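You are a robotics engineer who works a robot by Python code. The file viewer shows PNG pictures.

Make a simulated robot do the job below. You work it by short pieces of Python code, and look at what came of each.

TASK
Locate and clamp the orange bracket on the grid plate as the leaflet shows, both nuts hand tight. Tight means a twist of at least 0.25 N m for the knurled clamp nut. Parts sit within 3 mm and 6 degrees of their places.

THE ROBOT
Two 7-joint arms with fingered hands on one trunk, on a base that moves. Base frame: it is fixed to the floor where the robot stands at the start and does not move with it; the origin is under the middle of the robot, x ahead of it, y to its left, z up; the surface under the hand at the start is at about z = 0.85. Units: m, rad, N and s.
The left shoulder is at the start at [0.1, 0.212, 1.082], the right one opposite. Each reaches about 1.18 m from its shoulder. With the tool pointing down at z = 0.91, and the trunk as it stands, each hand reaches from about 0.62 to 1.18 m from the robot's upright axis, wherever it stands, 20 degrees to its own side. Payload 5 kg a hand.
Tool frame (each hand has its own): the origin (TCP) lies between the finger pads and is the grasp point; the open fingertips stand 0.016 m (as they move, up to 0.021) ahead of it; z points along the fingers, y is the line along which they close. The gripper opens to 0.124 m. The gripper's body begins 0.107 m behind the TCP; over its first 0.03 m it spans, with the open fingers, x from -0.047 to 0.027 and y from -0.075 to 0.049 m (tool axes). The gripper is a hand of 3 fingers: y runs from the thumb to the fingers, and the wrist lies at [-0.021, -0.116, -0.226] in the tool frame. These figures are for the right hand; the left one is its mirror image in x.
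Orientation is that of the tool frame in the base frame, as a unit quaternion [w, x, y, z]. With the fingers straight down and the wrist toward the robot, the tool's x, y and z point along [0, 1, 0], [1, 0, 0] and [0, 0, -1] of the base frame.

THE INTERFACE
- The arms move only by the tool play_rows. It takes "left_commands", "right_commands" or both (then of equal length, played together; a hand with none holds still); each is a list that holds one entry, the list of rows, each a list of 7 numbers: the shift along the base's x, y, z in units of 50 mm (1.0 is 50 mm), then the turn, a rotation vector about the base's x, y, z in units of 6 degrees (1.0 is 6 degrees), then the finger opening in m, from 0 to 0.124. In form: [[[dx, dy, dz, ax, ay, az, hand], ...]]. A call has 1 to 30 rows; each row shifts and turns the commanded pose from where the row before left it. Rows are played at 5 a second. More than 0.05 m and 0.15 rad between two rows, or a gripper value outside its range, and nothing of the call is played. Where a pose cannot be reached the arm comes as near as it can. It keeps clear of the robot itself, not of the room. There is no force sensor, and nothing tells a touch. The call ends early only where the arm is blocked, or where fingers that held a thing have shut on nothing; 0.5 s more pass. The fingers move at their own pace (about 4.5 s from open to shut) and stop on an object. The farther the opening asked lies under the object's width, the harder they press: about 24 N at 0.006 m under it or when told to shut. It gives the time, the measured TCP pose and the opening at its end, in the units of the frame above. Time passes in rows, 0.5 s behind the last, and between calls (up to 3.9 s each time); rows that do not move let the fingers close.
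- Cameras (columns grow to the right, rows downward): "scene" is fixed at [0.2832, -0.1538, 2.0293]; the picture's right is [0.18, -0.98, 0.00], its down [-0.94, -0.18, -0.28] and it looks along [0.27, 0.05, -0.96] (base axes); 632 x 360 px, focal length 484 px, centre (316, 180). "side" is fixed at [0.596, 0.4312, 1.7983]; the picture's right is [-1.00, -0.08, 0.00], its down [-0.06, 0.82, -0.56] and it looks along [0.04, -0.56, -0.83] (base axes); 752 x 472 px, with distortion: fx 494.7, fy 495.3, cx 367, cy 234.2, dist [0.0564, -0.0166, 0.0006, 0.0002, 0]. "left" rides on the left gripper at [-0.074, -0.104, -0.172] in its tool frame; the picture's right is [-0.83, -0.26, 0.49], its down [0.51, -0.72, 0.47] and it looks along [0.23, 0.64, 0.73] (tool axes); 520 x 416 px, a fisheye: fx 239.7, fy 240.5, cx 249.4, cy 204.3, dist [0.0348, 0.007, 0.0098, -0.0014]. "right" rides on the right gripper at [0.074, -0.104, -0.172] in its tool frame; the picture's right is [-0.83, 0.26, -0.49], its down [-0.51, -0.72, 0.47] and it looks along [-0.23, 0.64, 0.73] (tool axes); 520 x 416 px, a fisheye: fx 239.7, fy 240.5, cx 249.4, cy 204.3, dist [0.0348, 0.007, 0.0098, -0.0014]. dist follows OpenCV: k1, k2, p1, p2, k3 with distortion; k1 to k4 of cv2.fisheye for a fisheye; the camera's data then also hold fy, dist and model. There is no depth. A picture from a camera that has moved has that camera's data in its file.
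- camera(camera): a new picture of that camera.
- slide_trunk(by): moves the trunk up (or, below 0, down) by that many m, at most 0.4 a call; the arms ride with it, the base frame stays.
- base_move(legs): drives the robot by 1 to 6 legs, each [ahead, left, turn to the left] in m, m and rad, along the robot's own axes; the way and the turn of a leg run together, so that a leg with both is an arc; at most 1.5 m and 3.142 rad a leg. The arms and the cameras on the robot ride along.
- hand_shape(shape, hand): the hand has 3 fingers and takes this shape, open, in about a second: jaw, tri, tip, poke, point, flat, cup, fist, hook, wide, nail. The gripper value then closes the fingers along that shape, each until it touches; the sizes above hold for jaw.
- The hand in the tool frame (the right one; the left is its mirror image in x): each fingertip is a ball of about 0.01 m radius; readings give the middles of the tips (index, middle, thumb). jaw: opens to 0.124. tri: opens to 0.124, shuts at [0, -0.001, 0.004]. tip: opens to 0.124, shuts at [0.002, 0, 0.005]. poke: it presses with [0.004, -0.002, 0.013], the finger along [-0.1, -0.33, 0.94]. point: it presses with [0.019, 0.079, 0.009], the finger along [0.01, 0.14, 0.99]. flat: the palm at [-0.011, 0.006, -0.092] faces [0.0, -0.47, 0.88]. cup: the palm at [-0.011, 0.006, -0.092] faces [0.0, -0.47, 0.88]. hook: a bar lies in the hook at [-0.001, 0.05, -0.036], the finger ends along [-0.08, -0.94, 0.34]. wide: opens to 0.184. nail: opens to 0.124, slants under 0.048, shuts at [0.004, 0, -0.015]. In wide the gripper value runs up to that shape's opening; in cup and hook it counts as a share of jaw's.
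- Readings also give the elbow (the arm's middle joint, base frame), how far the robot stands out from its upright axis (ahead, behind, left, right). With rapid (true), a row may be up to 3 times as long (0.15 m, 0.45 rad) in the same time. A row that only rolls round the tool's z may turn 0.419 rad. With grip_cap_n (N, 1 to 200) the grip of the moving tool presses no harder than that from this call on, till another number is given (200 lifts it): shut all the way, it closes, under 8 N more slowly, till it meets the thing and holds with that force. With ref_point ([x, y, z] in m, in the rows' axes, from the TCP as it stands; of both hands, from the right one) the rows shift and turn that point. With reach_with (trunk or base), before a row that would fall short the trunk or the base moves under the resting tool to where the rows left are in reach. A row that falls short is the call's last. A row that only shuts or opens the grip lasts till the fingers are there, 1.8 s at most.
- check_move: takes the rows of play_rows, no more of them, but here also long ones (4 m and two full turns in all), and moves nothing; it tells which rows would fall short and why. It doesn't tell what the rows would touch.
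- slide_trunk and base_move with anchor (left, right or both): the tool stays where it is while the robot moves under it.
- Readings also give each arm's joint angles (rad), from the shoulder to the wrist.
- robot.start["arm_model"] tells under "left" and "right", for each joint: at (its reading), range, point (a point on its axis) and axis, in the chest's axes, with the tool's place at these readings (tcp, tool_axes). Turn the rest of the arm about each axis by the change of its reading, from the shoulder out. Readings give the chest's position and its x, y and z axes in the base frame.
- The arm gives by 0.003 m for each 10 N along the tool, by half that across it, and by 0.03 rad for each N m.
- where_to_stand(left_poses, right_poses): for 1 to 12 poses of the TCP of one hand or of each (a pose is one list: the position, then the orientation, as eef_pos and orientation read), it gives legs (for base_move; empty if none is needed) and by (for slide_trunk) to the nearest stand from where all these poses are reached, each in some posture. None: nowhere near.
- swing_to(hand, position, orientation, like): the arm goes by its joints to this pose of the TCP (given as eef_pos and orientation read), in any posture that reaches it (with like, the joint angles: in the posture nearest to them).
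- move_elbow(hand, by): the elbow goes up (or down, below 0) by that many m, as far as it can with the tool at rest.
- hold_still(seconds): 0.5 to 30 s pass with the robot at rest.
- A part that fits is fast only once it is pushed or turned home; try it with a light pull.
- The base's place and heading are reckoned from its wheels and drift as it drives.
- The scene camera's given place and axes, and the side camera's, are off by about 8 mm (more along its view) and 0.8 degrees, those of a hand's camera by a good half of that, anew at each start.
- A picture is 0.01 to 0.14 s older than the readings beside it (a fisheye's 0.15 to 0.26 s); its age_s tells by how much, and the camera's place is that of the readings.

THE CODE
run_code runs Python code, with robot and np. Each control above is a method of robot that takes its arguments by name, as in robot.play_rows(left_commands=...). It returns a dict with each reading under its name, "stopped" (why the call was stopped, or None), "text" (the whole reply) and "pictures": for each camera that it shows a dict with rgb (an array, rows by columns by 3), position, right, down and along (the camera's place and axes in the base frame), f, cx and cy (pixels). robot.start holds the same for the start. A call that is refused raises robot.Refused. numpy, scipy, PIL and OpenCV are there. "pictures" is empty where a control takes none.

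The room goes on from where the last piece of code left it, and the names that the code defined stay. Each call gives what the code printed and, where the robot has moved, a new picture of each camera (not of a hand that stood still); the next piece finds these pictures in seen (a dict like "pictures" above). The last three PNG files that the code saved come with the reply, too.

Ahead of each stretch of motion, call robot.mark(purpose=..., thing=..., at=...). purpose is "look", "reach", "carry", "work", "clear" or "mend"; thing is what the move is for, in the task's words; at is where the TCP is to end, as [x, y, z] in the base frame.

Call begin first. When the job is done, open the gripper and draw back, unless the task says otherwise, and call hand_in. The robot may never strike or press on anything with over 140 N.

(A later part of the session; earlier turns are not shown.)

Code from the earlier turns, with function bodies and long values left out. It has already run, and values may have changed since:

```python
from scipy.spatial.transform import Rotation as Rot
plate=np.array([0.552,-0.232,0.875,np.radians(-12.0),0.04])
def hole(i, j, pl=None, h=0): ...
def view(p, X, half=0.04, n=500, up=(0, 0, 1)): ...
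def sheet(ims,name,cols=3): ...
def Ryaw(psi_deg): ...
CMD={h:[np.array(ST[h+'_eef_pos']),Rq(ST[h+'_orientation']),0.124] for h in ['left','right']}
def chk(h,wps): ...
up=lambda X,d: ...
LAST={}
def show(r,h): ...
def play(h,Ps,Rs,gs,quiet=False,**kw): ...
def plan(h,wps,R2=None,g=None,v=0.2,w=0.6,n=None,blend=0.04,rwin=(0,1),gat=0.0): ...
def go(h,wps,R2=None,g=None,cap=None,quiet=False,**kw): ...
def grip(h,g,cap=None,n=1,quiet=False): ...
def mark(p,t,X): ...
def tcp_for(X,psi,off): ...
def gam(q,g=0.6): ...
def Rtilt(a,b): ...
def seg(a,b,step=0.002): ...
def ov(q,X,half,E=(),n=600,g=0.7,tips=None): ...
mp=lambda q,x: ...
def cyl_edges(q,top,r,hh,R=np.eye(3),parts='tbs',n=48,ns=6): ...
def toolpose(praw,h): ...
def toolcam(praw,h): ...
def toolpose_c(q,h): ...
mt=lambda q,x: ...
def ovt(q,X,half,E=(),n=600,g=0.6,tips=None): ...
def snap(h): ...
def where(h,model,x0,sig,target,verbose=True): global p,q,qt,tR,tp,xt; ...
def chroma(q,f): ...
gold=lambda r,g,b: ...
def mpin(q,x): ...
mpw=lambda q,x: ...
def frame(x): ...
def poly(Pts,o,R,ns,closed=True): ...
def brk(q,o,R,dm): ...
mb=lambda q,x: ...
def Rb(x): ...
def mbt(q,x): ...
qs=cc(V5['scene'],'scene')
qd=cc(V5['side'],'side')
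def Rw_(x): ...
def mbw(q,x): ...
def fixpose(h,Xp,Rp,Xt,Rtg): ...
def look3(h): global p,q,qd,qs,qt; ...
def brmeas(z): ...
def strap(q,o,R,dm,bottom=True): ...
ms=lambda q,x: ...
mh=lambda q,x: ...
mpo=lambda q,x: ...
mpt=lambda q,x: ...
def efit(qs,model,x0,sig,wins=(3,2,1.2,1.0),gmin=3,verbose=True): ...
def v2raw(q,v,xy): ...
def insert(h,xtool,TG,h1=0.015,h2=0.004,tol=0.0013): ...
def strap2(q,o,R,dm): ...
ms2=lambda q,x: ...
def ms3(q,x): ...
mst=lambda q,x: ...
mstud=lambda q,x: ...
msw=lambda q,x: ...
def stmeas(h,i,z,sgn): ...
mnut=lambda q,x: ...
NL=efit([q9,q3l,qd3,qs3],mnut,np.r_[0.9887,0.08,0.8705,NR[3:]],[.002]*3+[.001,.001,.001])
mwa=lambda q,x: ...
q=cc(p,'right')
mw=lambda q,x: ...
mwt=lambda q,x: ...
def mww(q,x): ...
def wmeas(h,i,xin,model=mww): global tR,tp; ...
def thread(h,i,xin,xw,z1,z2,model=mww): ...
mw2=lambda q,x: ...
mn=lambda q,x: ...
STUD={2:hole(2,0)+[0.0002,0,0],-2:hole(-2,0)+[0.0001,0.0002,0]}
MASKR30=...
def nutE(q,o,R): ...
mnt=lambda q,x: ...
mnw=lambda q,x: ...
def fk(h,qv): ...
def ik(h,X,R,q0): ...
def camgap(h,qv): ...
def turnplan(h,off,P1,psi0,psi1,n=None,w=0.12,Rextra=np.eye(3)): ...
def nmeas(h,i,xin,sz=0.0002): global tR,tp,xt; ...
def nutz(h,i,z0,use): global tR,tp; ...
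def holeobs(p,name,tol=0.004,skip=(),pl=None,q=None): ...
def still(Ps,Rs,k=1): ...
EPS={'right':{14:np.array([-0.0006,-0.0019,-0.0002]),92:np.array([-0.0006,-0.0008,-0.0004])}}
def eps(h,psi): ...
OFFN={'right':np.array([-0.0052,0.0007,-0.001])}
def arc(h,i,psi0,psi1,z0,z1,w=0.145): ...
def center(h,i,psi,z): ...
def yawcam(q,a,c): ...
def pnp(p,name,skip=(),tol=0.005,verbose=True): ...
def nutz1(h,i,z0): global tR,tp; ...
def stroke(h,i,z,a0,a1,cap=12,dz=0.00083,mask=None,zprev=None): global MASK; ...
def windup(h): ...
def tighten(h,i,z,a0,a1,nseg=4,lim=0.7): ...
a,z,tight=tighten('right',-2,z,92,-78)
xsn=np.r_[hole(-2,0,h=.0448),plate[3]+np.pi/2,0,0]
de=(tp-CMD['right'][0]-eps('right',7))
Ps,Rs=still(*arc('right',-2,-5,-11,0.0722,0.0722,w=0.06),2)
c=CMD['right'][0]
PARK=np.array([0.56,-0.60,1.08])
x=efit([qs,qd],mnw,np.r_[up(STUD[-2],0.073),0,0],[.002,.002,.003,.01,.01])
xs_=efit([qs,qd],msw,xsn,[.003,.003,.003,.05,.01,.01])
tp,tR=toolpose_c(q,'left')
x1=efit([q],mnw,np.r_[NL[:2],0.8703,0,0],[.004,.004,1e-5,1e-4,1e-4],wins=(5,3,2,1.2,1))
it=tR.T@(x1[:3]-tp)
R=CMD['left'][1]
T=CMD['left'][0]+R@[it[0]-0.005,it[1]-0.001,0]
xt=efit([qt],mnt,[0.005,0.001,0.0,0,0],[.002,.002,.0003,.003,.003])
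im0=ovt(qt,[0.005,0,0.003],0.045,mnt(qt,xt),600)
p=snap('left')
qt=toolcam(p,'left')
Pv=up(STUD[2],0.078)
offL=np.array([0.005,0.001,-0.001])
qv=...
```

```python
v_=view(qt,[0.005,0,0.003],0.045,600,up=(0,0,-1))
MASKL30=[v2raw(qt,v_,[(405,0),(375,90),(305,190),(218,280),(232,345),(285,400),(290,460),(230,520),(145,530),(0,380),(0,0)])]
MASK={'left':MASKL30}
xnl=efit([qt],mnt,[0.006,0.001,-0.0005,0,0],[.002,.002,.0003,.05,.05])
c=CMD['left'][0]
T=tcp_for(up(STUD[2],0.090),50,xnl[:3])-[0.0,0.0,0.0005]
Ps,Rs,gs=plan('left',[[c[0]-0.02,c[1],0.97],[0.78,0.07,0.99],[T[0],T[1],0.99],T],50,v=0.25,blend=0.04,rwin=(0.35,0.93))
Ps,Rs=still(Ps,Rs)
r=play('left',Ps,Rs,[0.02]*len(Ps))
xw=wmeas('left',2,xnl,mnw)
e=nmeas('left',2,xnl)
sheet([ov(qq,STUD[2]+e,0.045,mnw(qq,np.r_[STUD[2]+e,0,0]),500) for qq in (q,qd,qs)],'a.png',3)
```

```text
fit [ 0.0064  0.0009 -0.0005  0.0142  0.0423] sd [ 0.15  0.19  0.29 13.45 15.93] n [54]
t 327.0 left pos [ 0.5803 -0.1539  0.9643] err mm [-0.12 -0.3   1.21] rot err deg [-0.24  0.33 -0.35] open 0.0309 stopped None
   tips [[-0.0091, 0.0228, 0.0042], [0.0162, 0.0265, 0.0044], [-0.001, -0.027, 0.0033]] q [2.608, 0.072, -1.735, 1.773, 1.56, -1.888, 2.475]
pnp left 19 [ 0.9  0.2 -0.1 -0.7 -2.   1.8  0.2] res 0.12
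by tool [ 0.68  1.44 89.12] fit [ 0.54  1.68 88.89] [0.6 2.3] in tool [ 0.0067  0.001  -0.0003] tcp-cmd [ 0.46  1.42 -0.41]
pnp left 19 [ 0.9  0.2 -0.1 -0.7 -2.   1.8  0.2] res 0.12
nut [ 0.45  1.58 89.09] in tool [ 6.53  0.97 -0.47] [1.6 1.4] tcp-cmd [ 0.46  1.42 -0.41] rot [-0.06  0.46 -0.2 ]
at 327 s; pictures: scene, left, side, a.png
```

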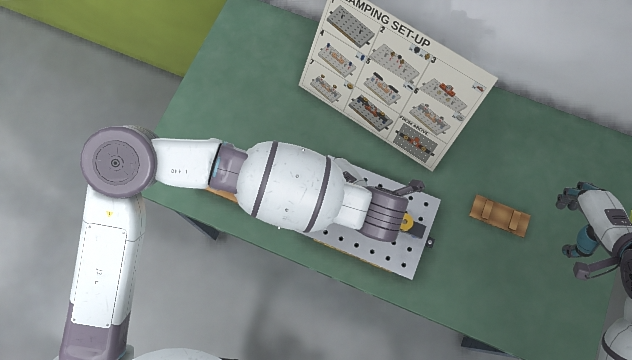

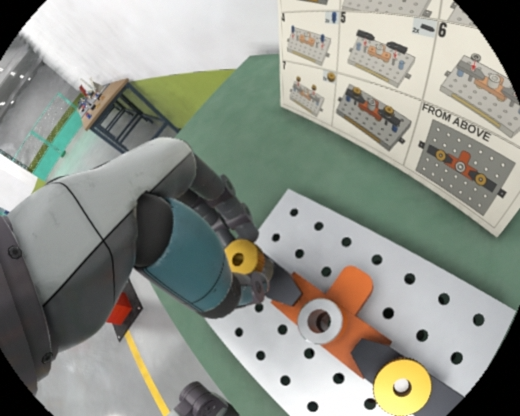

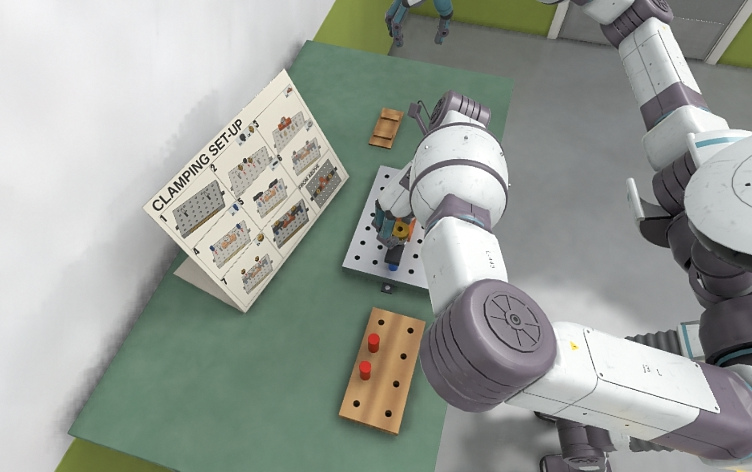

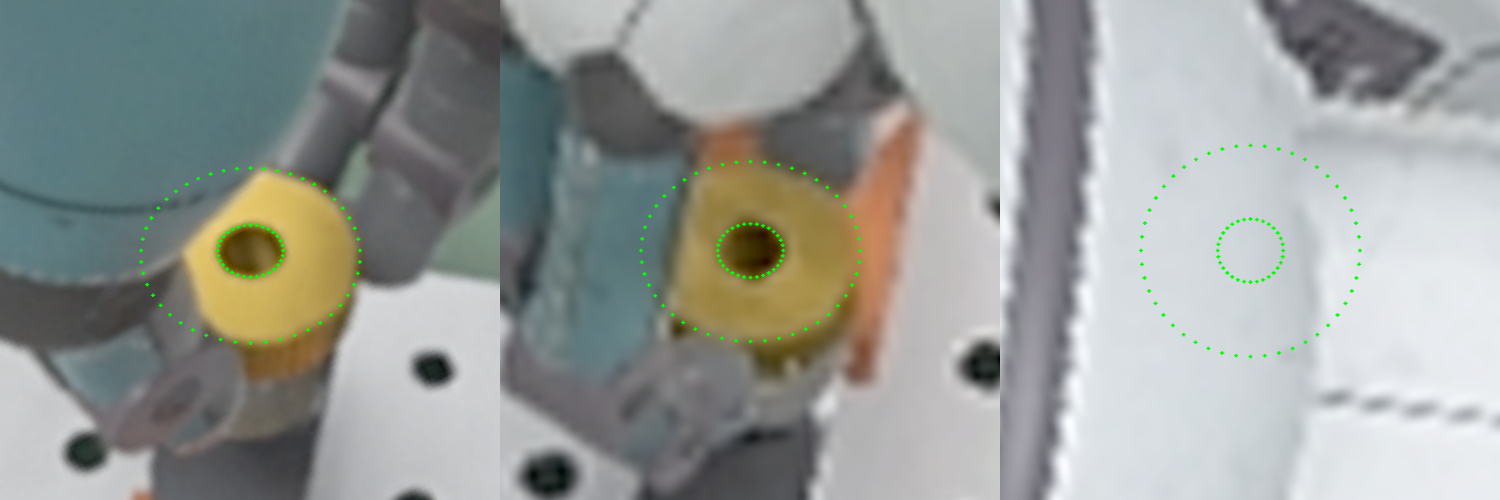

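```python
xnl=np.array([0.0065,0.001,-0.0004,0.02,0.025]); B0=np.array([0.0004,-0.0001])
c2=CMD['left'][0]-[e[0]-B0[0],e[1]-B0[1],0.0038]; R=CMD['left'][1]
r=play('left',[(CMD['left'][0]+c2)/2,c2,c2],[R]*3,[0.02]*3)
e=nmeas('left',2,xnl)
if np.linalg.norm(e[:2]-B0)<0.0012:
    c2=CMD['left'][0]-np.r_[0.6*(e[:2]-B0),0]; dz=e[2]-0.0778
    r=play('left',[up(c2,-dz*f) for f in (0.15,0.5,0.8,1,1)],[R]*5,[0.02]*5)
    xw=nutz('left',2,0.0798,'hd')
sheet([ov(qq,xw[:3],0.04,mnw(qq,xw),600) for qq in (q,qd)],'a.png',2)
```

```text
t 328.1 left pos [ 0.5808 -0.1544  0.9598] err mm [0.43 0.88 0.51] rot err deg [-0.24  0.33 -0.35] open 0.0308 stopped None
   tips [[-0.0091, 0.0228, 0.0042], [0.0162, 0.0265, 0.0044], [-0.001, -0.027, 0.0033]] q [2.602, 0.068, -1.737, 1.773, 1.557, -1.887, 2.478]
pnp left 18 [ 0.3 -0.9  0.4 -1.1 -1.2  1.9 -0.2] res 0.19
nut [ 0.14  0.07 85.74] in tool [ 6.36  0.99 -0.39] [1.2 2. ] tcp-cmd [0.05 1.69 0.12] rot [-0.08  0.51 -0.2 ]
t 329.2 left pos [ 0.581  -0.1554  0.9539] err mm [ 0.48 -0.02  2.55] rot err deg [-0.18  0.19 -0.35] open 0.0303 stopped None
   tips [[-0.0093, 0.0215, 0.0038], [0.0162, 0.0265, 0.0044], [-0.0012, -0.024, 0.0026]] q [2.595, 0.065, -1.742, 1.773, 1.548, -1.883, 2.484]
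pnp left 18 [ 0.7 -0.5 -0.3 -0.3 -2.9  2.2  0.5] res 0.19
nut [array([ 0.08,  0.  , 79.7 ]), array([-0.05, -0.01, 79.94])] joint [ 0.04 -0.07 79.83] [0.6 2.1] in tool [ 7.45  0.95 -0.61] tcp-cmd [0.66 0.98 1.94] rot [-0.07  0.35 -0.2 ]
at 329 s; pictures: scene, left, side, a.png
```

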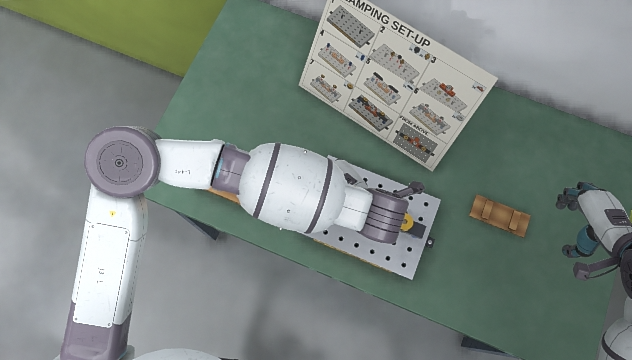

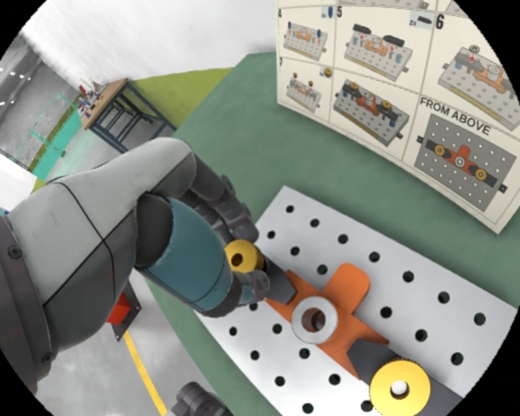

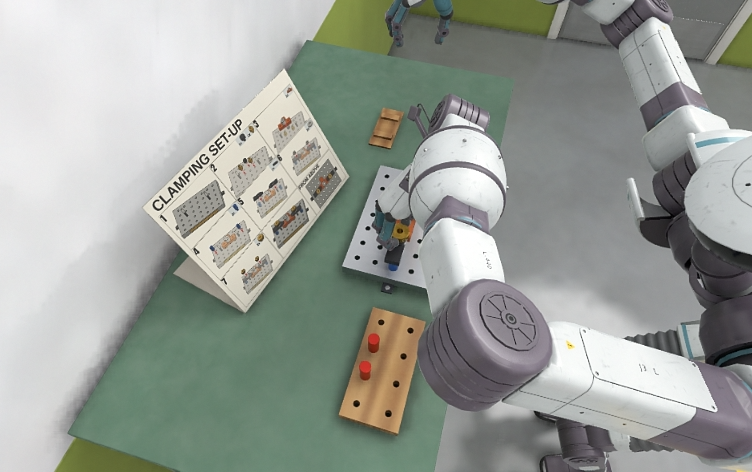

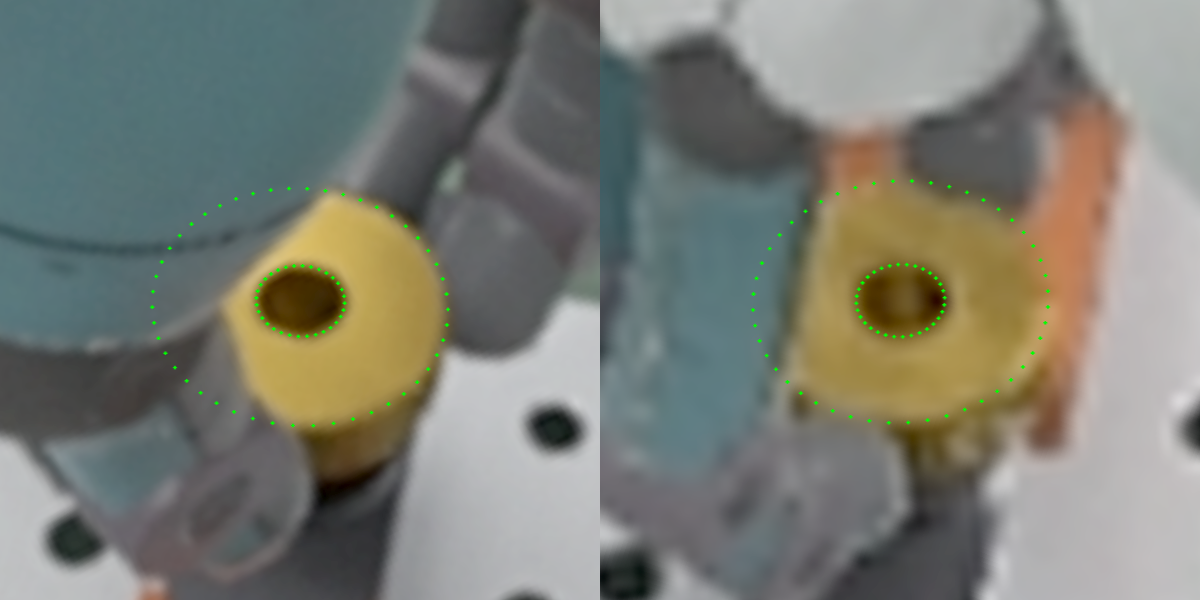

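```python
OFFN['left']=np.array([0.007,0.001,-0.0006])
EPS['left']={50:np.array([0.0004,0.0012,0.0]),-120:np.array([0.0,0.0008,0.0])}
Ps,Rs=arc('left',2,50,-120,0.0782,0.0778)
mark('work','knurled clamp nut',Ps[-1])
r=play('left',Ps,Rs,[0.02]*len(Ps)); assert not r['stopped']
r=grip('left',0.050,n=1)
MASK={}; x=nutz1('left',2,0.079); zn=x[2]-plate[2]; im0=ov(q,up(STUD[2],0.07),0.05,(),500)
EPS['left'][-120]=tp-CMD['left'][0]; EPS['left'][50][2]=EPS['left'][-120][2]*0.7
OFFN['left']=np.array([0.0056,0.001,-0.001]); z=0.079
assert 0.077<zn<0.0805
Ps,Rs=arc('left',2,-120,50,z,z)
r=play('left',Ps,Rs,[0.050]*len(Ps))
xw=nutz('left',2,z,'dh')
sheet([im0]+[ov(qq,xw[:3],0.05,mnw(qq,xw),500) for qq in (q,qd)],'a.png',3)
```

```text
t 333.9 left pos [ 0.5713 -0.1442  0.9531] err mm [0.8  1.03 1.81] rot err deg [-0.2  -0.3  -0.02] open 0.03 stopped None
   tips [[-0.0093, 0.0215, 0.0038], [0.0149, 0.0263, 0.0053], [-0.0012, -0.024, 0.0026]] q [2.253, 0.386, -1.429, 1.681, 2.096, -1.264, -0.833]
t 335.3 left pos [ 0.5704 -0.1439  0.9529] err mm [-0.1   1.33  1.61] rot err deg [-0.09 -0.33 -0.02] open 0.0513 stopped None
   tips [[-0.0088, 0.0349, 0.0036], [0.0158, 0.0353, 0.0044], [0.0, -0.0358, 0.0036]] q [2.253, 0.384, -1.431, 1.679, 2.094, -1.265, -0.833]
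pnp left 12 [ 0.3  1.2 -0.5 -0.7  0.3 -0.1 -0.5] res 0.16
   nut z 79.01 in tool [ 6.67  1.6  -1.52] tcp-cmd [0.48 1.12 0.25] rot [-0.14 -0.27 -0.06]
t 340.1 left pos [ 0.5796 -0.1543  0.9511] err mm [ 0.29  0.06 -0.82] rot err deg [ 0.    0.   -0.24] open 0.0513 stopped None
   tips [[-0.0088, 0.0349, 0.0036], [0.0158, 0.0353, 0.0044], [0.0, -0.0358, 0.0036]] q [2.621, 0.061, -1.772, 1.782, 1.567, -1.854, 2.491]
pnp left 19 [  0.2  -1.7  -0.3  -4.1  -0.3   3.7 -30.9] res 0.17
nut [array([-0.08, -0.  , 79.07]), array([ 0.04,  0.02, 79.04])] joint [ 0.02 -0.   79.11] [-0.   1.6] in tool [ 6.07  0.74 -1.05] tcp-cmd [0.8  0.95 0.23] rot [-0.07  0.29 -1.93]
at 340 s; pictures: scene, left, side, a.png
```

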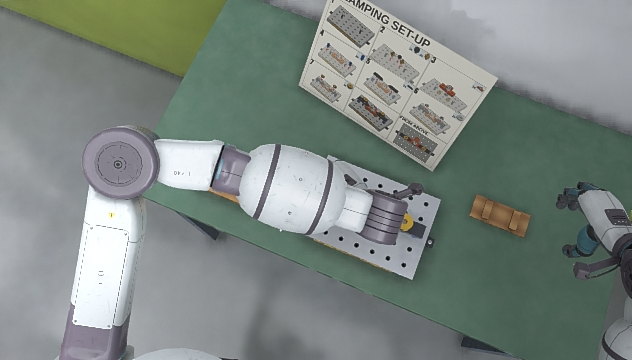

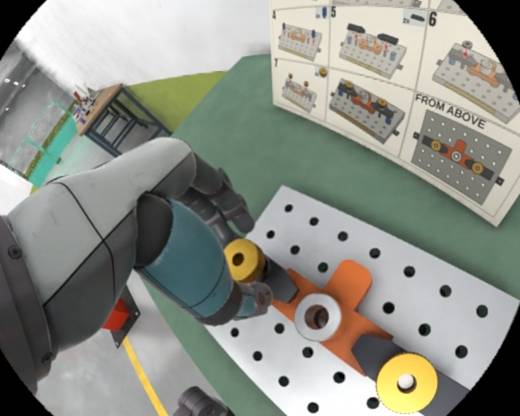

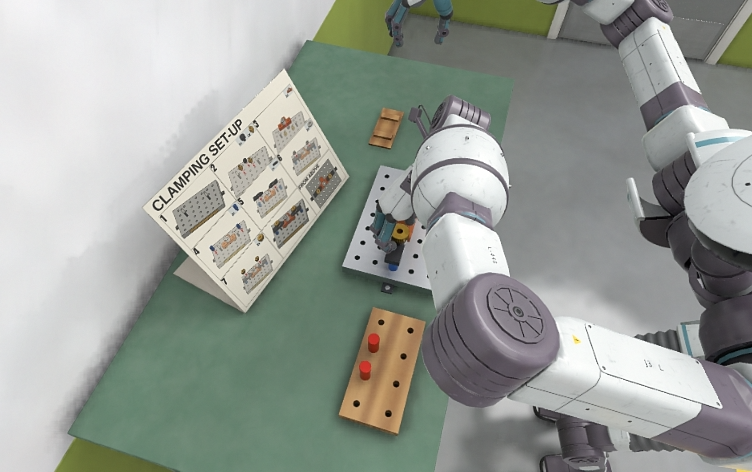

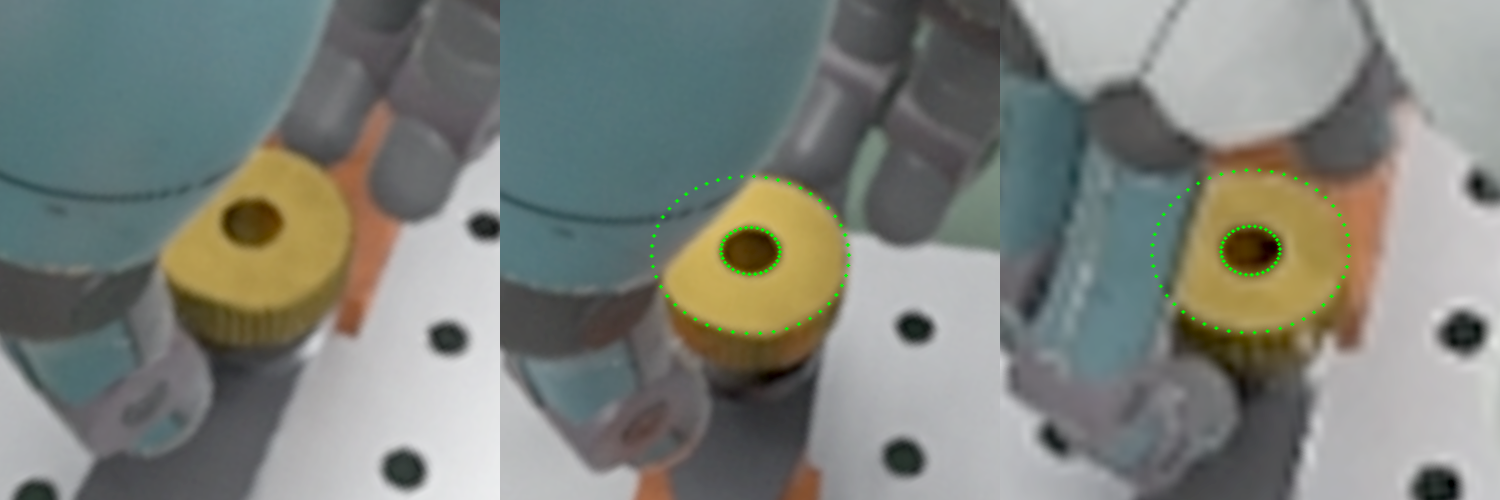

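```python
EPS['left'][50]=np.array([0.0006,0.001,0.0002])
for k in range(7):
    print('--- stroke',k); zn,more=stroke('left',2,z,50,-120,mask=MASKL30,zprev=zn); z-=0.00083
    if not more: break
xw=nutz('left',2,z,'dh')
sheet([ov(qq,up(STUD[2],0.06),0.06,(),600) for qq in (q,qd)],'a.png',2)
```

```text
--- stroke 0
pnp left 18 [ 0.2  0.6 -0.7 -1.5 -2.   2.1 -1.1] res 0.16
   nut z 78.94 in tool [ 5.63  1.59 -2.18] tcp-cmd [-0.02  0.72 -1.08] rot [ 0.15  0.13 -0.46]
t 346.2 left pos [ 0.571  -0.146   0.9514] err mm [-0.24  0.25  0.39] rot err deg [-0.25 -0.05 -0.27] open 0.0306 stopped None
   tips [[-0.0095, 0.0232, 0.0054], [0.0151, 0.0256, 0.0045], [-0.001, -0.0262, 0.0031]] q [2.248, 0.38, -1.433, 1.67, 2.098, -1.265, -0.84]
pnp left 12 [-0.4  1.  -1.  -1.4 -1.   1.1 -1. ] res 0.08
   nut z 78.19 in tool [5.19 0.22 0.15] tcp-cmd [0.18 0.13 1.42] rot [ 0.07 -0.11 -0.09]
--- stroke 1
pnp left 18 [ 0.8 -0.1  1.3 -2.3 -1.   2.4  1.1] res 0.18
   nut z 78.12 in tool [ 5.46  1.28 -1.64] tcp-cmd [0.1  0.43 0.53] rot [ 0.14  0.25 -0.4 ]
t 359.0 left pos [ 0.57   -0.1452  0.9511] err mm [-1.36  0.66  1.97] rot err deg [-0.06 -0.22 -0.02] open 0.028 stopped None
   tips [[-0.0092, 0.0241, 0.0049], [0.0161, 0.0259, 0.0054], [-0.0001, -0.0256, 0.0036]] q [2.264, 0.382, -1.443, 1.676, 2.103, -1.26, -0.836]
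pnp left 11 [ 1.1  1.  -1.  -1.3  0.9  0.1 -1.8] res 0.07
   nut z 77.55 in tool [ 6.25  1.35 -0.28] tcp-cmd [-0.03  1.32  2.23] rot [ 0.15 -0.27 -0.08]
--- stroke 2
pnp left 18 [ 0.5  1.6  0.  -0.9 -2.2  1.6  0.2] res 0.18
   nut z 77.25 in tool [ 6.17  1.08 -1.87] tcp-cmd [0.73 0.39 1.11] rot [ 0.1   0.19 -0.25]
t 372.4 left pos [ 0.5708 -0.1451  0.9489] err mm [-0.71  0.99  1.43] rot err deg [-0.56 -0.32 -0.13] open 0.029 stopped None
   tips [[-0.0095, 0.0224, 0.0051], [0.0142, 0.026, 0.0046], [-0.001, -0.0257, 0.0028]] q [2.257, 0.384, -1.44, 1.677, 2.101, -1.257, -0.841]
pnp left 12 [-0.1  1.  -1.  -1.2  0.3  0.3 -1.7] res 0.05
   nut z 76.57 in tool [ 4.81  0.95 -1.34] tcp-cmd [0.73 0.44 1.83] rot [-0.2  -0.18 -0.14]
--- stroke 3
pnp left 18 [-0.5  0.7  0.9 -0.9 -2.5  2.   0.7] res 0.19
   nut z 76.46 in tool [ 5.55  0.54 -0.34] tcp-cmd [0.85 1.02 2.39] rot [ 0.25  0.08 -0.23]
t 385.5 left pos [ 0.5716 -0.1462  0.9505] err mm [ 0.3  -0.31  3.59] rot err deg [-0.25 -0.05 -0.02] open 0.0301 stopped None
   tips [[-0.0081, 0.0226, 0.0045], [0.016, 0.0261, 0.0048], [-0.0008, -0.0268, 0.0032]] q [2.25, 0.382, -1.438, 1.674, 2.098, -1.258, -0.838]
pnp left 12 [-0.2  1.5 -0.3 -0.2  0.1 -0.5 -1.2] res 0.09
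   nut z 75.86 in tool [5.38 0.64 0.69] tcp-cmd [0.38 0.31 3.72] rot [-0.16 -0.16  0.03]
--- stroke 4
pnp left 19 [ 0.6  0.3  1.5 -1.4 -1.4  2.   0.5] res 0.16
   nut z 75.71 in tool [ 5.23  0.9  -2.28] tcp-cmd [0.24 0.76 2.22] rot [-0.    0.28 -0.24]
t 397.8 left pos [ 0.5711 -0.1453  0.9474] err mm [-0.21  0.41  2.99] rot err deg [-0.28 -0.16 -0.49] open 0.0287 stopped None
   tips [[-0.009, 0.0226, 0.0056], [0.0159, 0.0265, 0.0053], [-0.0007, -0.0258, 0.0041]] q [2.258, 0.38, -1.447, 1.674, 2.105, -1.257, -0.848]
pnp left 11 [ 0.5  0.9  1.7 -0.5  0.2  0.2 -1.3] res 0.08
   nut z 74.90 in tool [ 5.38  0.31 -0.24] tcp-cmd [ 0.16 -0.11  4.33] rot [ 0.03 -0.19 -0.42]
--- stroke 5
pnp left 18 [ 0.5 -1.3  1.4 -0.5 -2.6  2.7 -0.9] res 0.14
   nut z 74.94 in tool [ 5.97 -0.02 -1.19] tcp-cmd [1.36 0.73 4.08] rot [ 0.15  0.12 -0.17]
t 410.2 left pos [ 0.5713 -0.1446  0.9469] err mm [-0.11  0.83  4.04] rot err deg [-0.23 -0.41 -0.38] open 0.0285 stopped None
   tips [[-0.0102, 0.0221, 0.005], [0.0161, 0.0251, 0.0053], [-0.0018, -0.0256, 0.0038]] q [2.262, 0.384, -1.454, 1.677, 2.107, -1.25, -0.85]
pnp left 11 [ 1.6  0.9 -0.6 -0.1 -0.9  0.6 -0.6] res 0.08
   nut z 74.17 in tool [ 5.75  1.35 -0.75] tcp-cmd [0.37 0.66 4.65] rot [ 0.09 -0.18 -0.27]
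--- stroke 6
pnp left 18 [ 0.1 -0.9  0.3  0.4 -1.8  1.2 -0.1] res 0.17
   nut z 74.15 in tool [ 5.66  1.02 -0.54] tcp-cmd [0.59 0.25 5.11] rot [ 0.12  0.33 -0.26]
t 423.0 left pos [ 0.5712 -0.1452  0.9476] err mm [-0.19  0.38  5.92] rot err deg [-0.34 -0.38 -0.49] open 0.0327 stopped None
   tips [[-0.0088, 0.0241, 0.0036], [0.0159, 0.0276, 0.0047], [0.0003, -0.0259, 0.0034]] q [2.26, 0.382, -1.449, 1.674, 2.107, -1.255, -0.852]
pnp left 12 [ 1.4  1.9  0.3  0.6  0.2 -0.9 -0.8] res 0.11
   nut z 73.21 in tool [ 4.78  1.46 -0.26] tcp-cmd [1.44 0.4  5.36] rot [ 0.05 -0.21 -0.36]
pnp left 17 [ 1.6  0.5  1.1  0.2 -3.   2.  -2.3] res 0.2
nut [array([-0.04, -0.  , 73.44]), array([ 0.1 ,  0.01, 73.37])] joint [ 0.06 -0.01 73.44] [-0.1  1.3] in tool [ 4.79  1.22 -1.95] tcp-cmd [0.18 0.64 4.51] rot [ 0.23  0.03 -0.31]
at 429 s; pictures: scene, left, side, a.png
```

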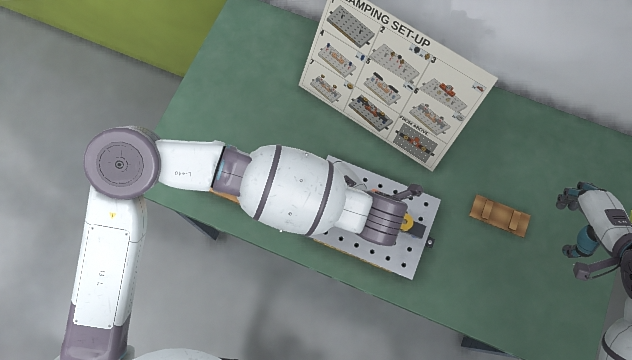

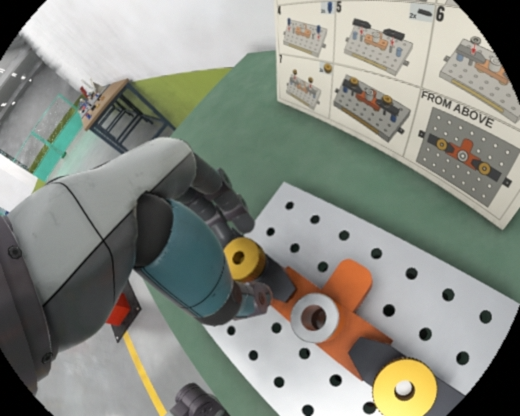

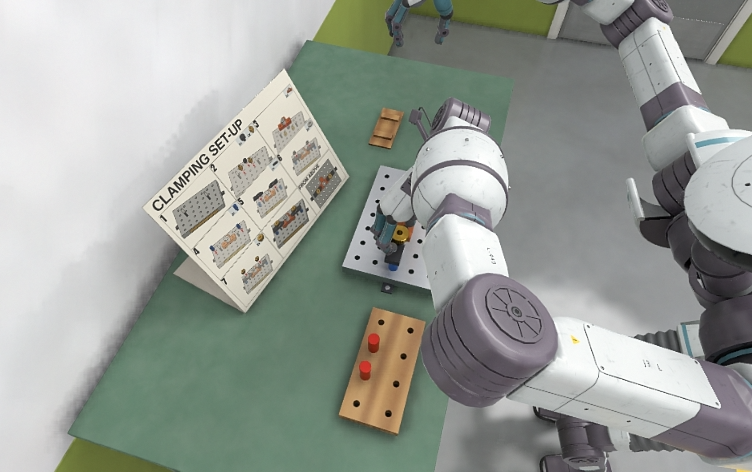

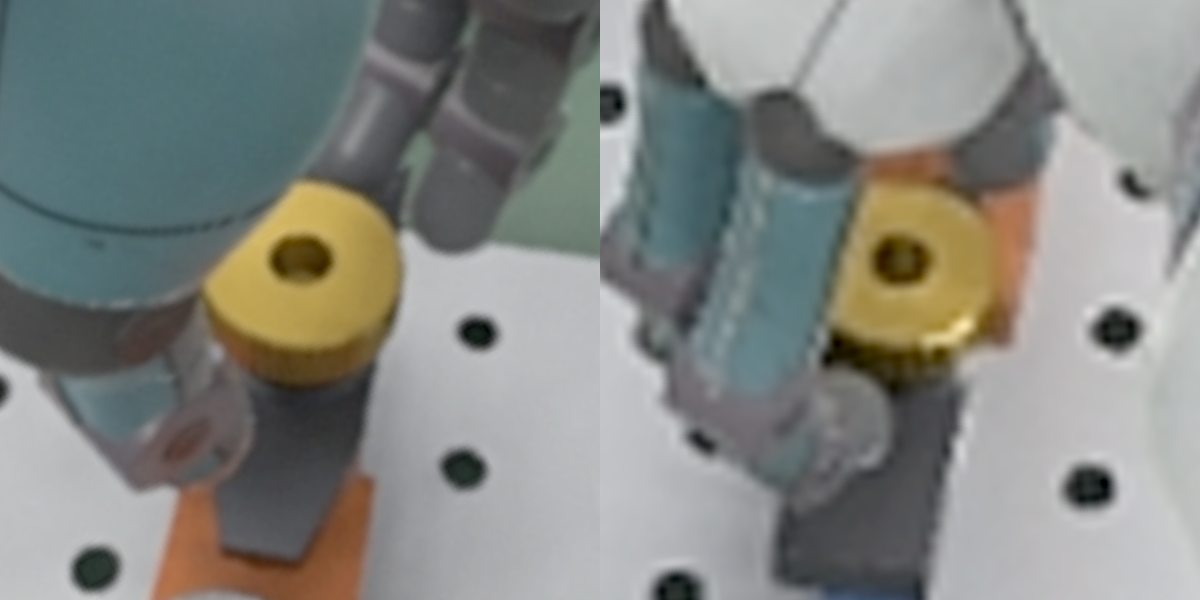

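```python
r=grip('left',0.02,cap=26,n=1); e0,s0=windup('left'); print(e0,s0)
a=50
for b in [-45,-70,-90,-107,-122]:
    dz=0.00175*(a-b)/360
    Ps,Rs=arc('left',2,a,b,z,z-dz); z-=dz; a=b
    r=play('left',Ps,Rs,[0.02]*len(Ps)); e,s=windup('left'); print('psi',b,'lag',round(e,2),'shear',round(s,2))
    if r['stopped'] or e>0.3: break
MASK={'left':MASKL30}; x=nutz1('left',2,z)
xsl_=np.r_[hole(2,0,h=.0448),plate[3]-np.pi/2,0,0]
sheet([ov(qq,up(STUD[2],0.05),0.075,msw(qq,xsl_),500) for qq in (q,qd,qs)],'a.png',3)
```

```text
t 430.7 left pos [ 0.5784 -0.1535  0.9461] err mm [-0.41 -0.02  5.05] rot err deg [ 0.    0.   -0.35] open 0.0321 stopped None
   tips [[-0.0084, 0.0239, 0.0036], [0.0168, 0.026, 0.0046], [0.0005, -0.0253, 0.0034]] q [2.616, 0.059, -1.775, 1.785, 1.562, -1.852, 2.498]
-0.34788989711379825 3.6999999999999997
t 433.7 left pos [ 0.5712 -0.1527  0.946 ] err mm [ 0.63 -0.27  5.44] rot err deg [ 0.15 -0.06 -0.23] open 0.0305 stopped None
   tips [[-0.0088, 0.0231, 0.004], [0.0161, 0.025, 0.0047], [0.0005, -0.0253, 0.0034]] q [2.534, 0.442, -1.714, 2.042, 1.314, -1.012, 0.958]
psi -45 lag -0.23 shear 3.15
t 435.3 left pos [ 0.571  -0.149   0.9475] err mm [1.35 1.17 7.07] rot err deg [-0.09 -0.13  0.04] open 0.0298 stopped None
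   tips [[-0.0088, 0.0231, 0.004], [0.0161, 0.025, 0.0047], [-0.0006, -0.0248, 0.0029]] q [2.442, 0.483, -1.649, 1.962, 1.588, -0.897, 0.314]
psi -70 lag 0.04 shear 4.25
t 436.6 left pos [ 0.5708 -0.1485  0.9465] err mm [ 1.13 -0.29  6.17] rot err deg [-0.34 -0.34  0.11] open 0.0289 stopped None
   tips [[-0.0087, 0.0223, 0.0051], [0.0161, 0.025, 0.0047], [-0.002, -0.0248, 0.0027]] q [2.358, 0.473, -1.56, 1.861, 1.843, -0.967, -0.213]
psi -90 lag 0.11 shear 5.7
t 437.9 left pos [ 0.5704 -0.1465  0.9464] err mm [0.18 0.12 6.16] rot err deg [-0.26 -0.19  0.2 ] open 0.0283 stopped None
   tips [[-0.0087, 0.0223, 0.0051], [0.0161, 0.025, 0.0047], [-0.002, -0.0242, 0.0018]] q [2.288, 0.431, -1.485, 1.761, 2.007, -1.117, -0.588]
psi -107 lag 0.2 shear 5.7
t 438.9 left pos [ 0.5711 -0.1449  0.9456] err mm [0.03 0.51 5.44] rot err deg [-0.5  -0.09  0.42] open 0.0281 stopped None
   tips [[-0.0088, 0.021, 0.0039], [0.0166, 0.0249, 0.0049], [-0.0041, -0.0232, 0.0029]] q [2.246, 0.379, -1.44, 1.669, 2.108, -1.269, -0.871]
psi -122 lag 0.42 shear 8.0
pnp left 11 [ 0.1  1.1 -0.6 -1.   0.8 -0.3 29.3] res 0.07
   nut z 72.55 in tool [ 6.9   0.88 -0.99] tcp-cmd [-0.58  0.75  5.45] rot [-0.47 -0.02  2.  ]
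at 439 s; pictures: scene, left, side, a.png
```

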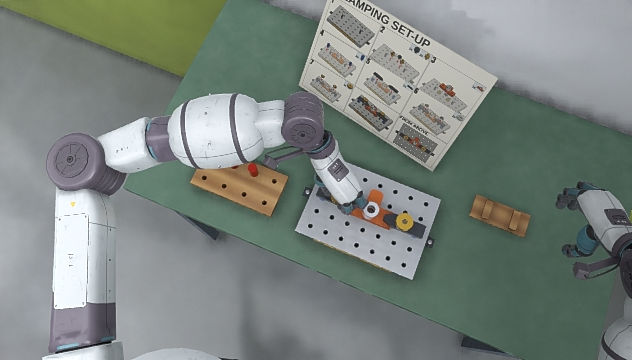

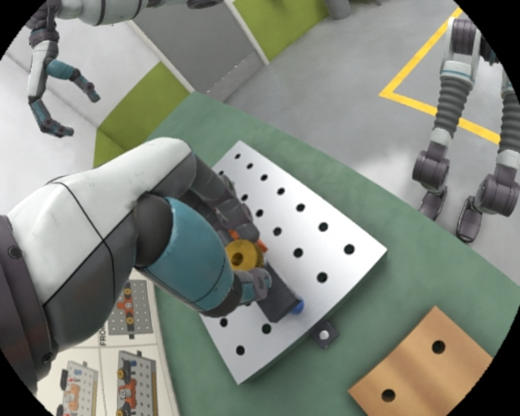

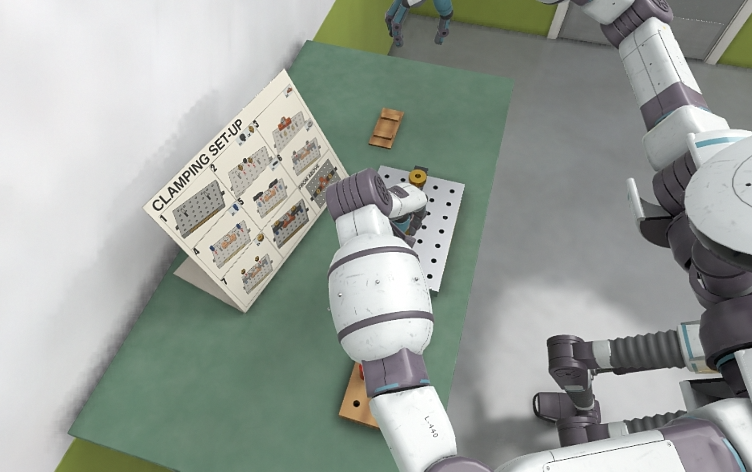

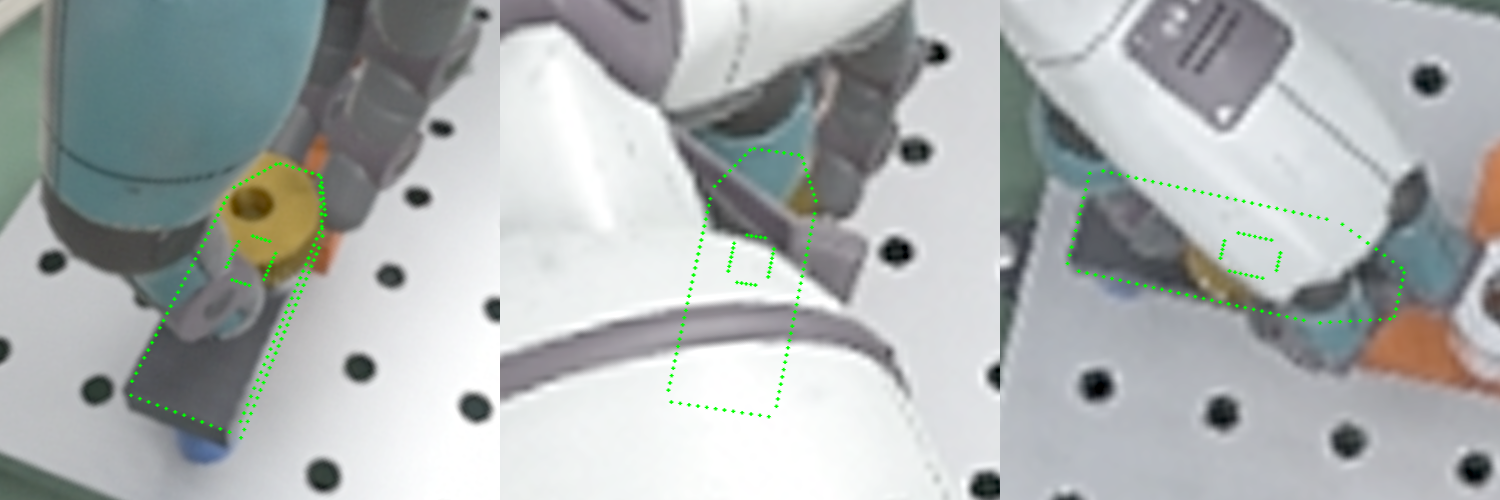

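```python
Ps,Rs=still(*arc('left',2,-122,-129,z,z,w=0.065),2)
r=play('left',Ps,Rs,[0.02]*len(Ps)); print(windup('left'))
x=nutz1('left',2,z); RA=tR.copy()
c=CMD['left'][0]; PARKL=np.array([0.60,0.14,1.08])
mark('clear','knurled clamp nut',PARKL)
r=grip('left',0.052,n=1); print(windup('left'))
MASK={}; x=nutz1('left',2,z)
sb_=Rot.from_matrix(RA@tR.T).as_rotvec()[2]; print('spring-back deg',np.degrees(sb_),'torque',sb_/0.03)
```

```text
t 440.0 left pos [ 0.5712 -0.1436  0.9468] err mm [-0.37  1.32  6.64] rot err deg [-0.32  0.11  0.46] open 0.0278 stopped None
   tips [[-0.0088, 0.021, 0.0039], [0.0166, 0.0249, 0.0049], [-0.0031, -0.0238, 0.0026]] q [2.243, 0.351, -1.433, 1.625, 2.15, -1.344, -0.986]
(np.float64(0.46316867469886747), np.float64(6.999999999999999))
pnp left 12 [ 0.9  2.  -0.2 -1.2  0.5  0.1 -1.8] res 0.09
   nut z 72.73 in tool [ 6.81  0.86 -1.05] tcp-cmd [-0.31  0.98  5.6 ] rot [-0.25  0.18  0.4 ]
t 441.4 left pos [ 0.5723 -0.1448  0.9483] err mm [0.73 0.12 8.14] rot err deg [-0.36  0.01 -0.26] open 0.0517 stopped None
   tips [[-0.0081, 0.0362, 0.0056], [0.0159, 0.0364, 0.005], [0.0004, -0.0365, 0.0033]] q [2.244, 0.346, -1.429, 1.616, 2.154, -1.354, -0.997]
(np.float64(-0.26140368049949003), np.float64(3.5000000000000004))
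pnp left 10 [ 1.2  0.2  0.2 -1.   1.3  0.   0. ] res 0.1
   nut z 72.98 in tool [4.95 0.32 0.63] tcp-cmd [ 0.64 -0.45  7.53] rot [-0.15  0.01 -0.21]
spring-back deg 0.6178950588668549 torque 0.3594767736343601
at 441 s; pictures: scene, left, side
```

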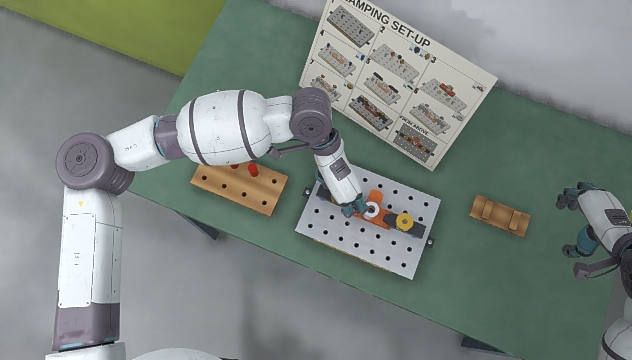

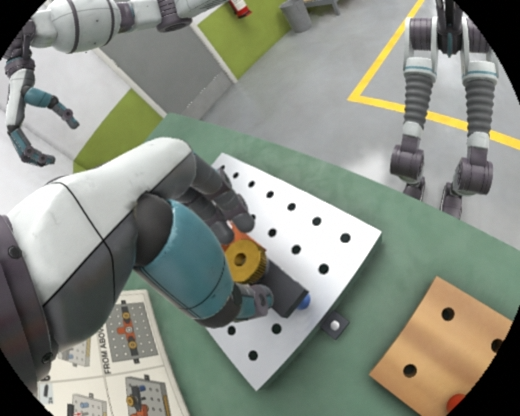

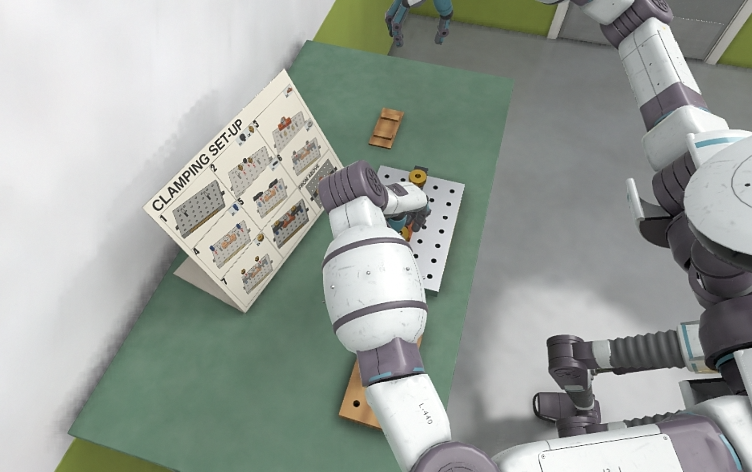

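```python
de=(tp-CMD['left'][0]-eps('left',-129))*[0.4,0.4,0.9]
for k in EPS['left']: EPS['left'][k]=EPS['left'][k]+de
z=0.0722
Ps,Rs=arc('left',2,-129,-85,z,z)
mark('work','knurled clamp nut',Ps[-1])
r=play('left',Ps,Rs,[0.052]*len(Ps),quiet=True)
r=grip('left',0.02,cap=26,n=1); print(windup('left'))
MASK={'left':MASKL30}; x=nutz1('left',2,z)
Ps,Rs=still(*arc('left',2,-85,-112,z,z,w=0.1),2)
r=play('left',Ps,Rs,[0.02]*len(Ps)); print(windup('left'))
x=nutz1('left',2,z); RA=tR.copy()
sheet([ov(qq,up(STUD[2],0.05),0.075,msw(qq,xsl_),500) for qq in (q,qs)],'a.png',2)
```

```text
t 444.7 left pos [ 0.5707 -0.1487  0.9453] err mm [ 1.04 -0.36  7.3 ] rot err deg [-0.21 -0.35 -0.53] open 0.0333 stopped None
   tips [[-0.0079, 0.0238, 0.0044], [0.0158, 0.0259, 0.0035], [-0.0011, -0.0246, 0.0032]] q [2.395, 0.478, -1.604, 1.887, 1.808, -0.925, -0.108]
(np.float64(-0.5287239154761804), np.float64(5.050000000000001))
pnp left 15 [-0.7  1.6  0.8 -0.2 -0.6 -0.1 -1.5] res 0.1
   nut z 72.49 in tool [ 5.56  1.56 -2.73] tcp-cmd [0.73 0.66 5.84] rot [-0.02 -0.17 -0.48]
t 446.8 left pos [ 0.5695 -0.1456  0.9455] err mm [-1.02  0.25  7.51] rot err deg [-0.16 -0.2  -0.15] open 0.0306 stopped None
   tips [[-0.0081, 0.0223, 0.0041], [0.0158, 0.0258, 0.0054], [-0.0054, -0.0237, 0.0028]] q [2.279, 0.414, -1.477, 1.73, 2.054, -1.162, -0.695]
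(np.float64(-0.14774205626067113), np.float64(9.250000000000002))
pnp left 15 [ 1.   0.1 -0.2 -1.9  0.6  1.   4.5] res 0.12
   nut z 72.22 in tool [ 7.55  0.69 -2.18] tcp-cmd [-1.47  0.32  6.12] rot [-0.03 -0.09  0.18]
at 447 s; pictures: scene, left, side, a.png
```

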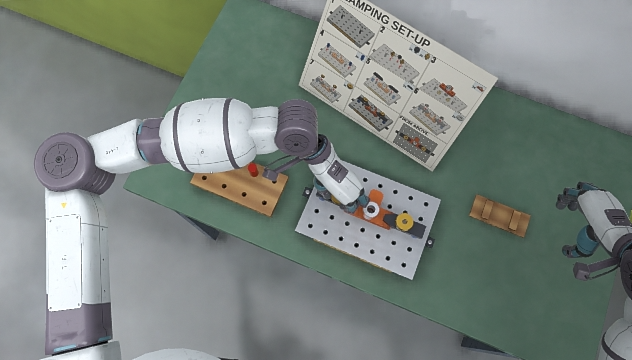

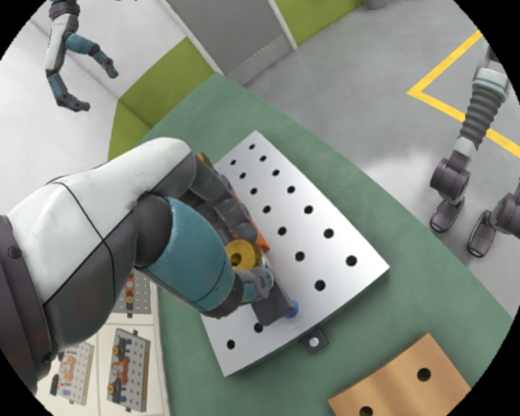

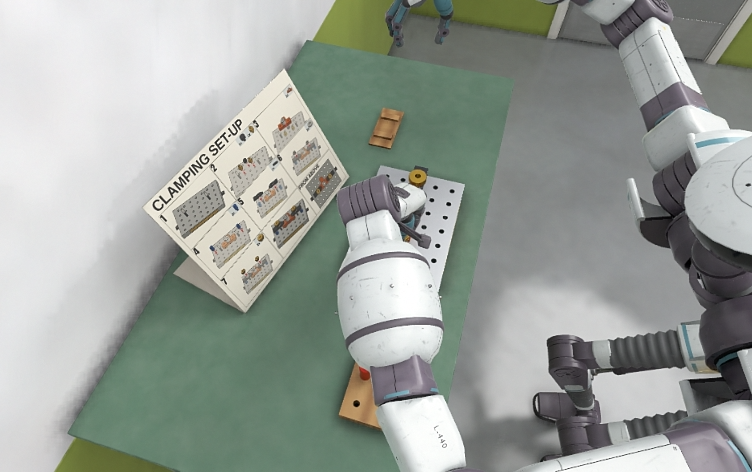

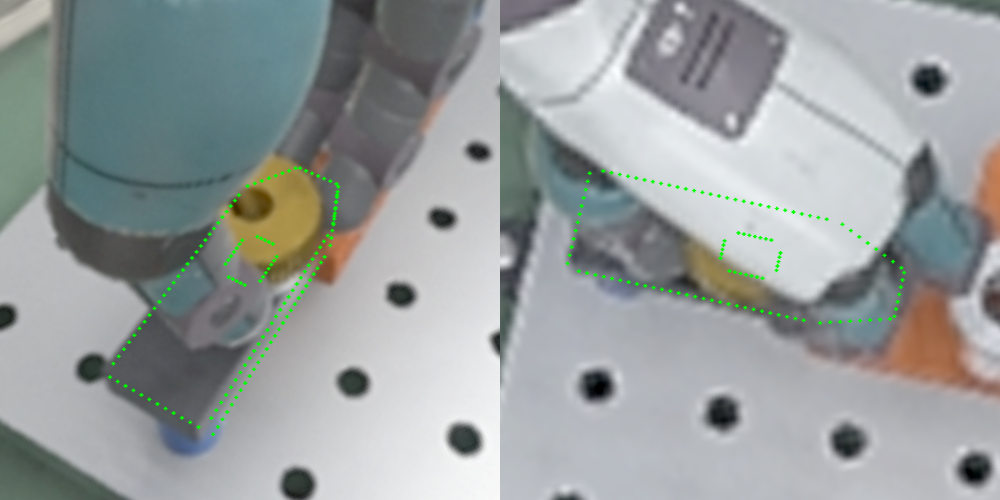

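```python
r=robot.hold_still(seconds=0.5); LAST.update(r); show(r,'left'); print(windup('left'))
x=nutz1('left',2,z); RA=tR.copy(); qa=np.array(LAST['left_joint angles'])
mark('clear','knurled clamp nut',PARKL)
r=grip('left',0.052,n=1); print(windup('left'))
MASK={}; x=nutz1('left',2,z); qb=np.array(LAST['left_joint angles'])
sb_=Rot.from_matrix(RA@tR.T).as_rotvec()[2]; print('spring-back deg',np.degrees(sb_),'torque',sb_/0.03)
print('by joints',np.degrees(Rot.from_matrix(fk('left',qa)[1]@fk('left',qb)[1].T).as_rotvec()),(fk('left',qa)[0]-fk('left',qb)[0])*1e3)
```

```text
t 447.3 left pos [ 0.569  -0.1455  0.9456] err mm [-1.52  0.35  7.61] rot err deg [-0.13 -0.09 -0.01] open 0.0299 stopped None
   tips [[-0.0081, 0.0223, 0.0041], [0.0158, 0.0258, 0.0054], [-0.0039, -0.0243, 0.0028]] q [2.279, 0.414, -1.477, 1.731, 2.053, -1.162, -0.691]
(np.float64(-0.013328338514548548), np.float64(7.750000000000001))
pnp left 15 [ 0.3  1.  -0.8 -0.6 -0.6  0.5 -0.8] res 0.14
   nut z 72.50 in tool [ 7.89  0.48 -2.05] tcp-cmd [-1.7   0.32  6.54] rot [-0.06 -0.04 -0.02]
t 448.7 left pos [ 0.5718 -0.1457  0.9459] err mm [1.28 0.15 7.91] rot err deg [-0.04 -0.22 -0.37] open 0.0517 stopped None
   tips [[-0.009, 0.0358, 0.0036], [0.0165, 0.0354, 0.0048], [-0.0004, -0.0377, 0.0033]] q [2.279, 0.412, -1.477, 1.726, 2.054, -1.166, -0.7]
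(np.float64(-0.3726580981751837), np.float64(4.150000000000001))
pnp left 15 [ 0.3  0.7 -0.6 -0.1  0.4 -0.4 -2.7] res 0.12
   nut z 72.70 in tool [ 5.81  0.63 -2.34] tcp-cmd [ 0.27 -0.26  6.44] rot [-0.05 -0.19 -0.34]
spring-back deg 0.3195609808973939 torque 0.18591304258540756
by joints [-0.0542  0.1662  0.3365] [-1.6402 -0.1189  0.1458]
at 449 s; pictures: scene, left, side
```

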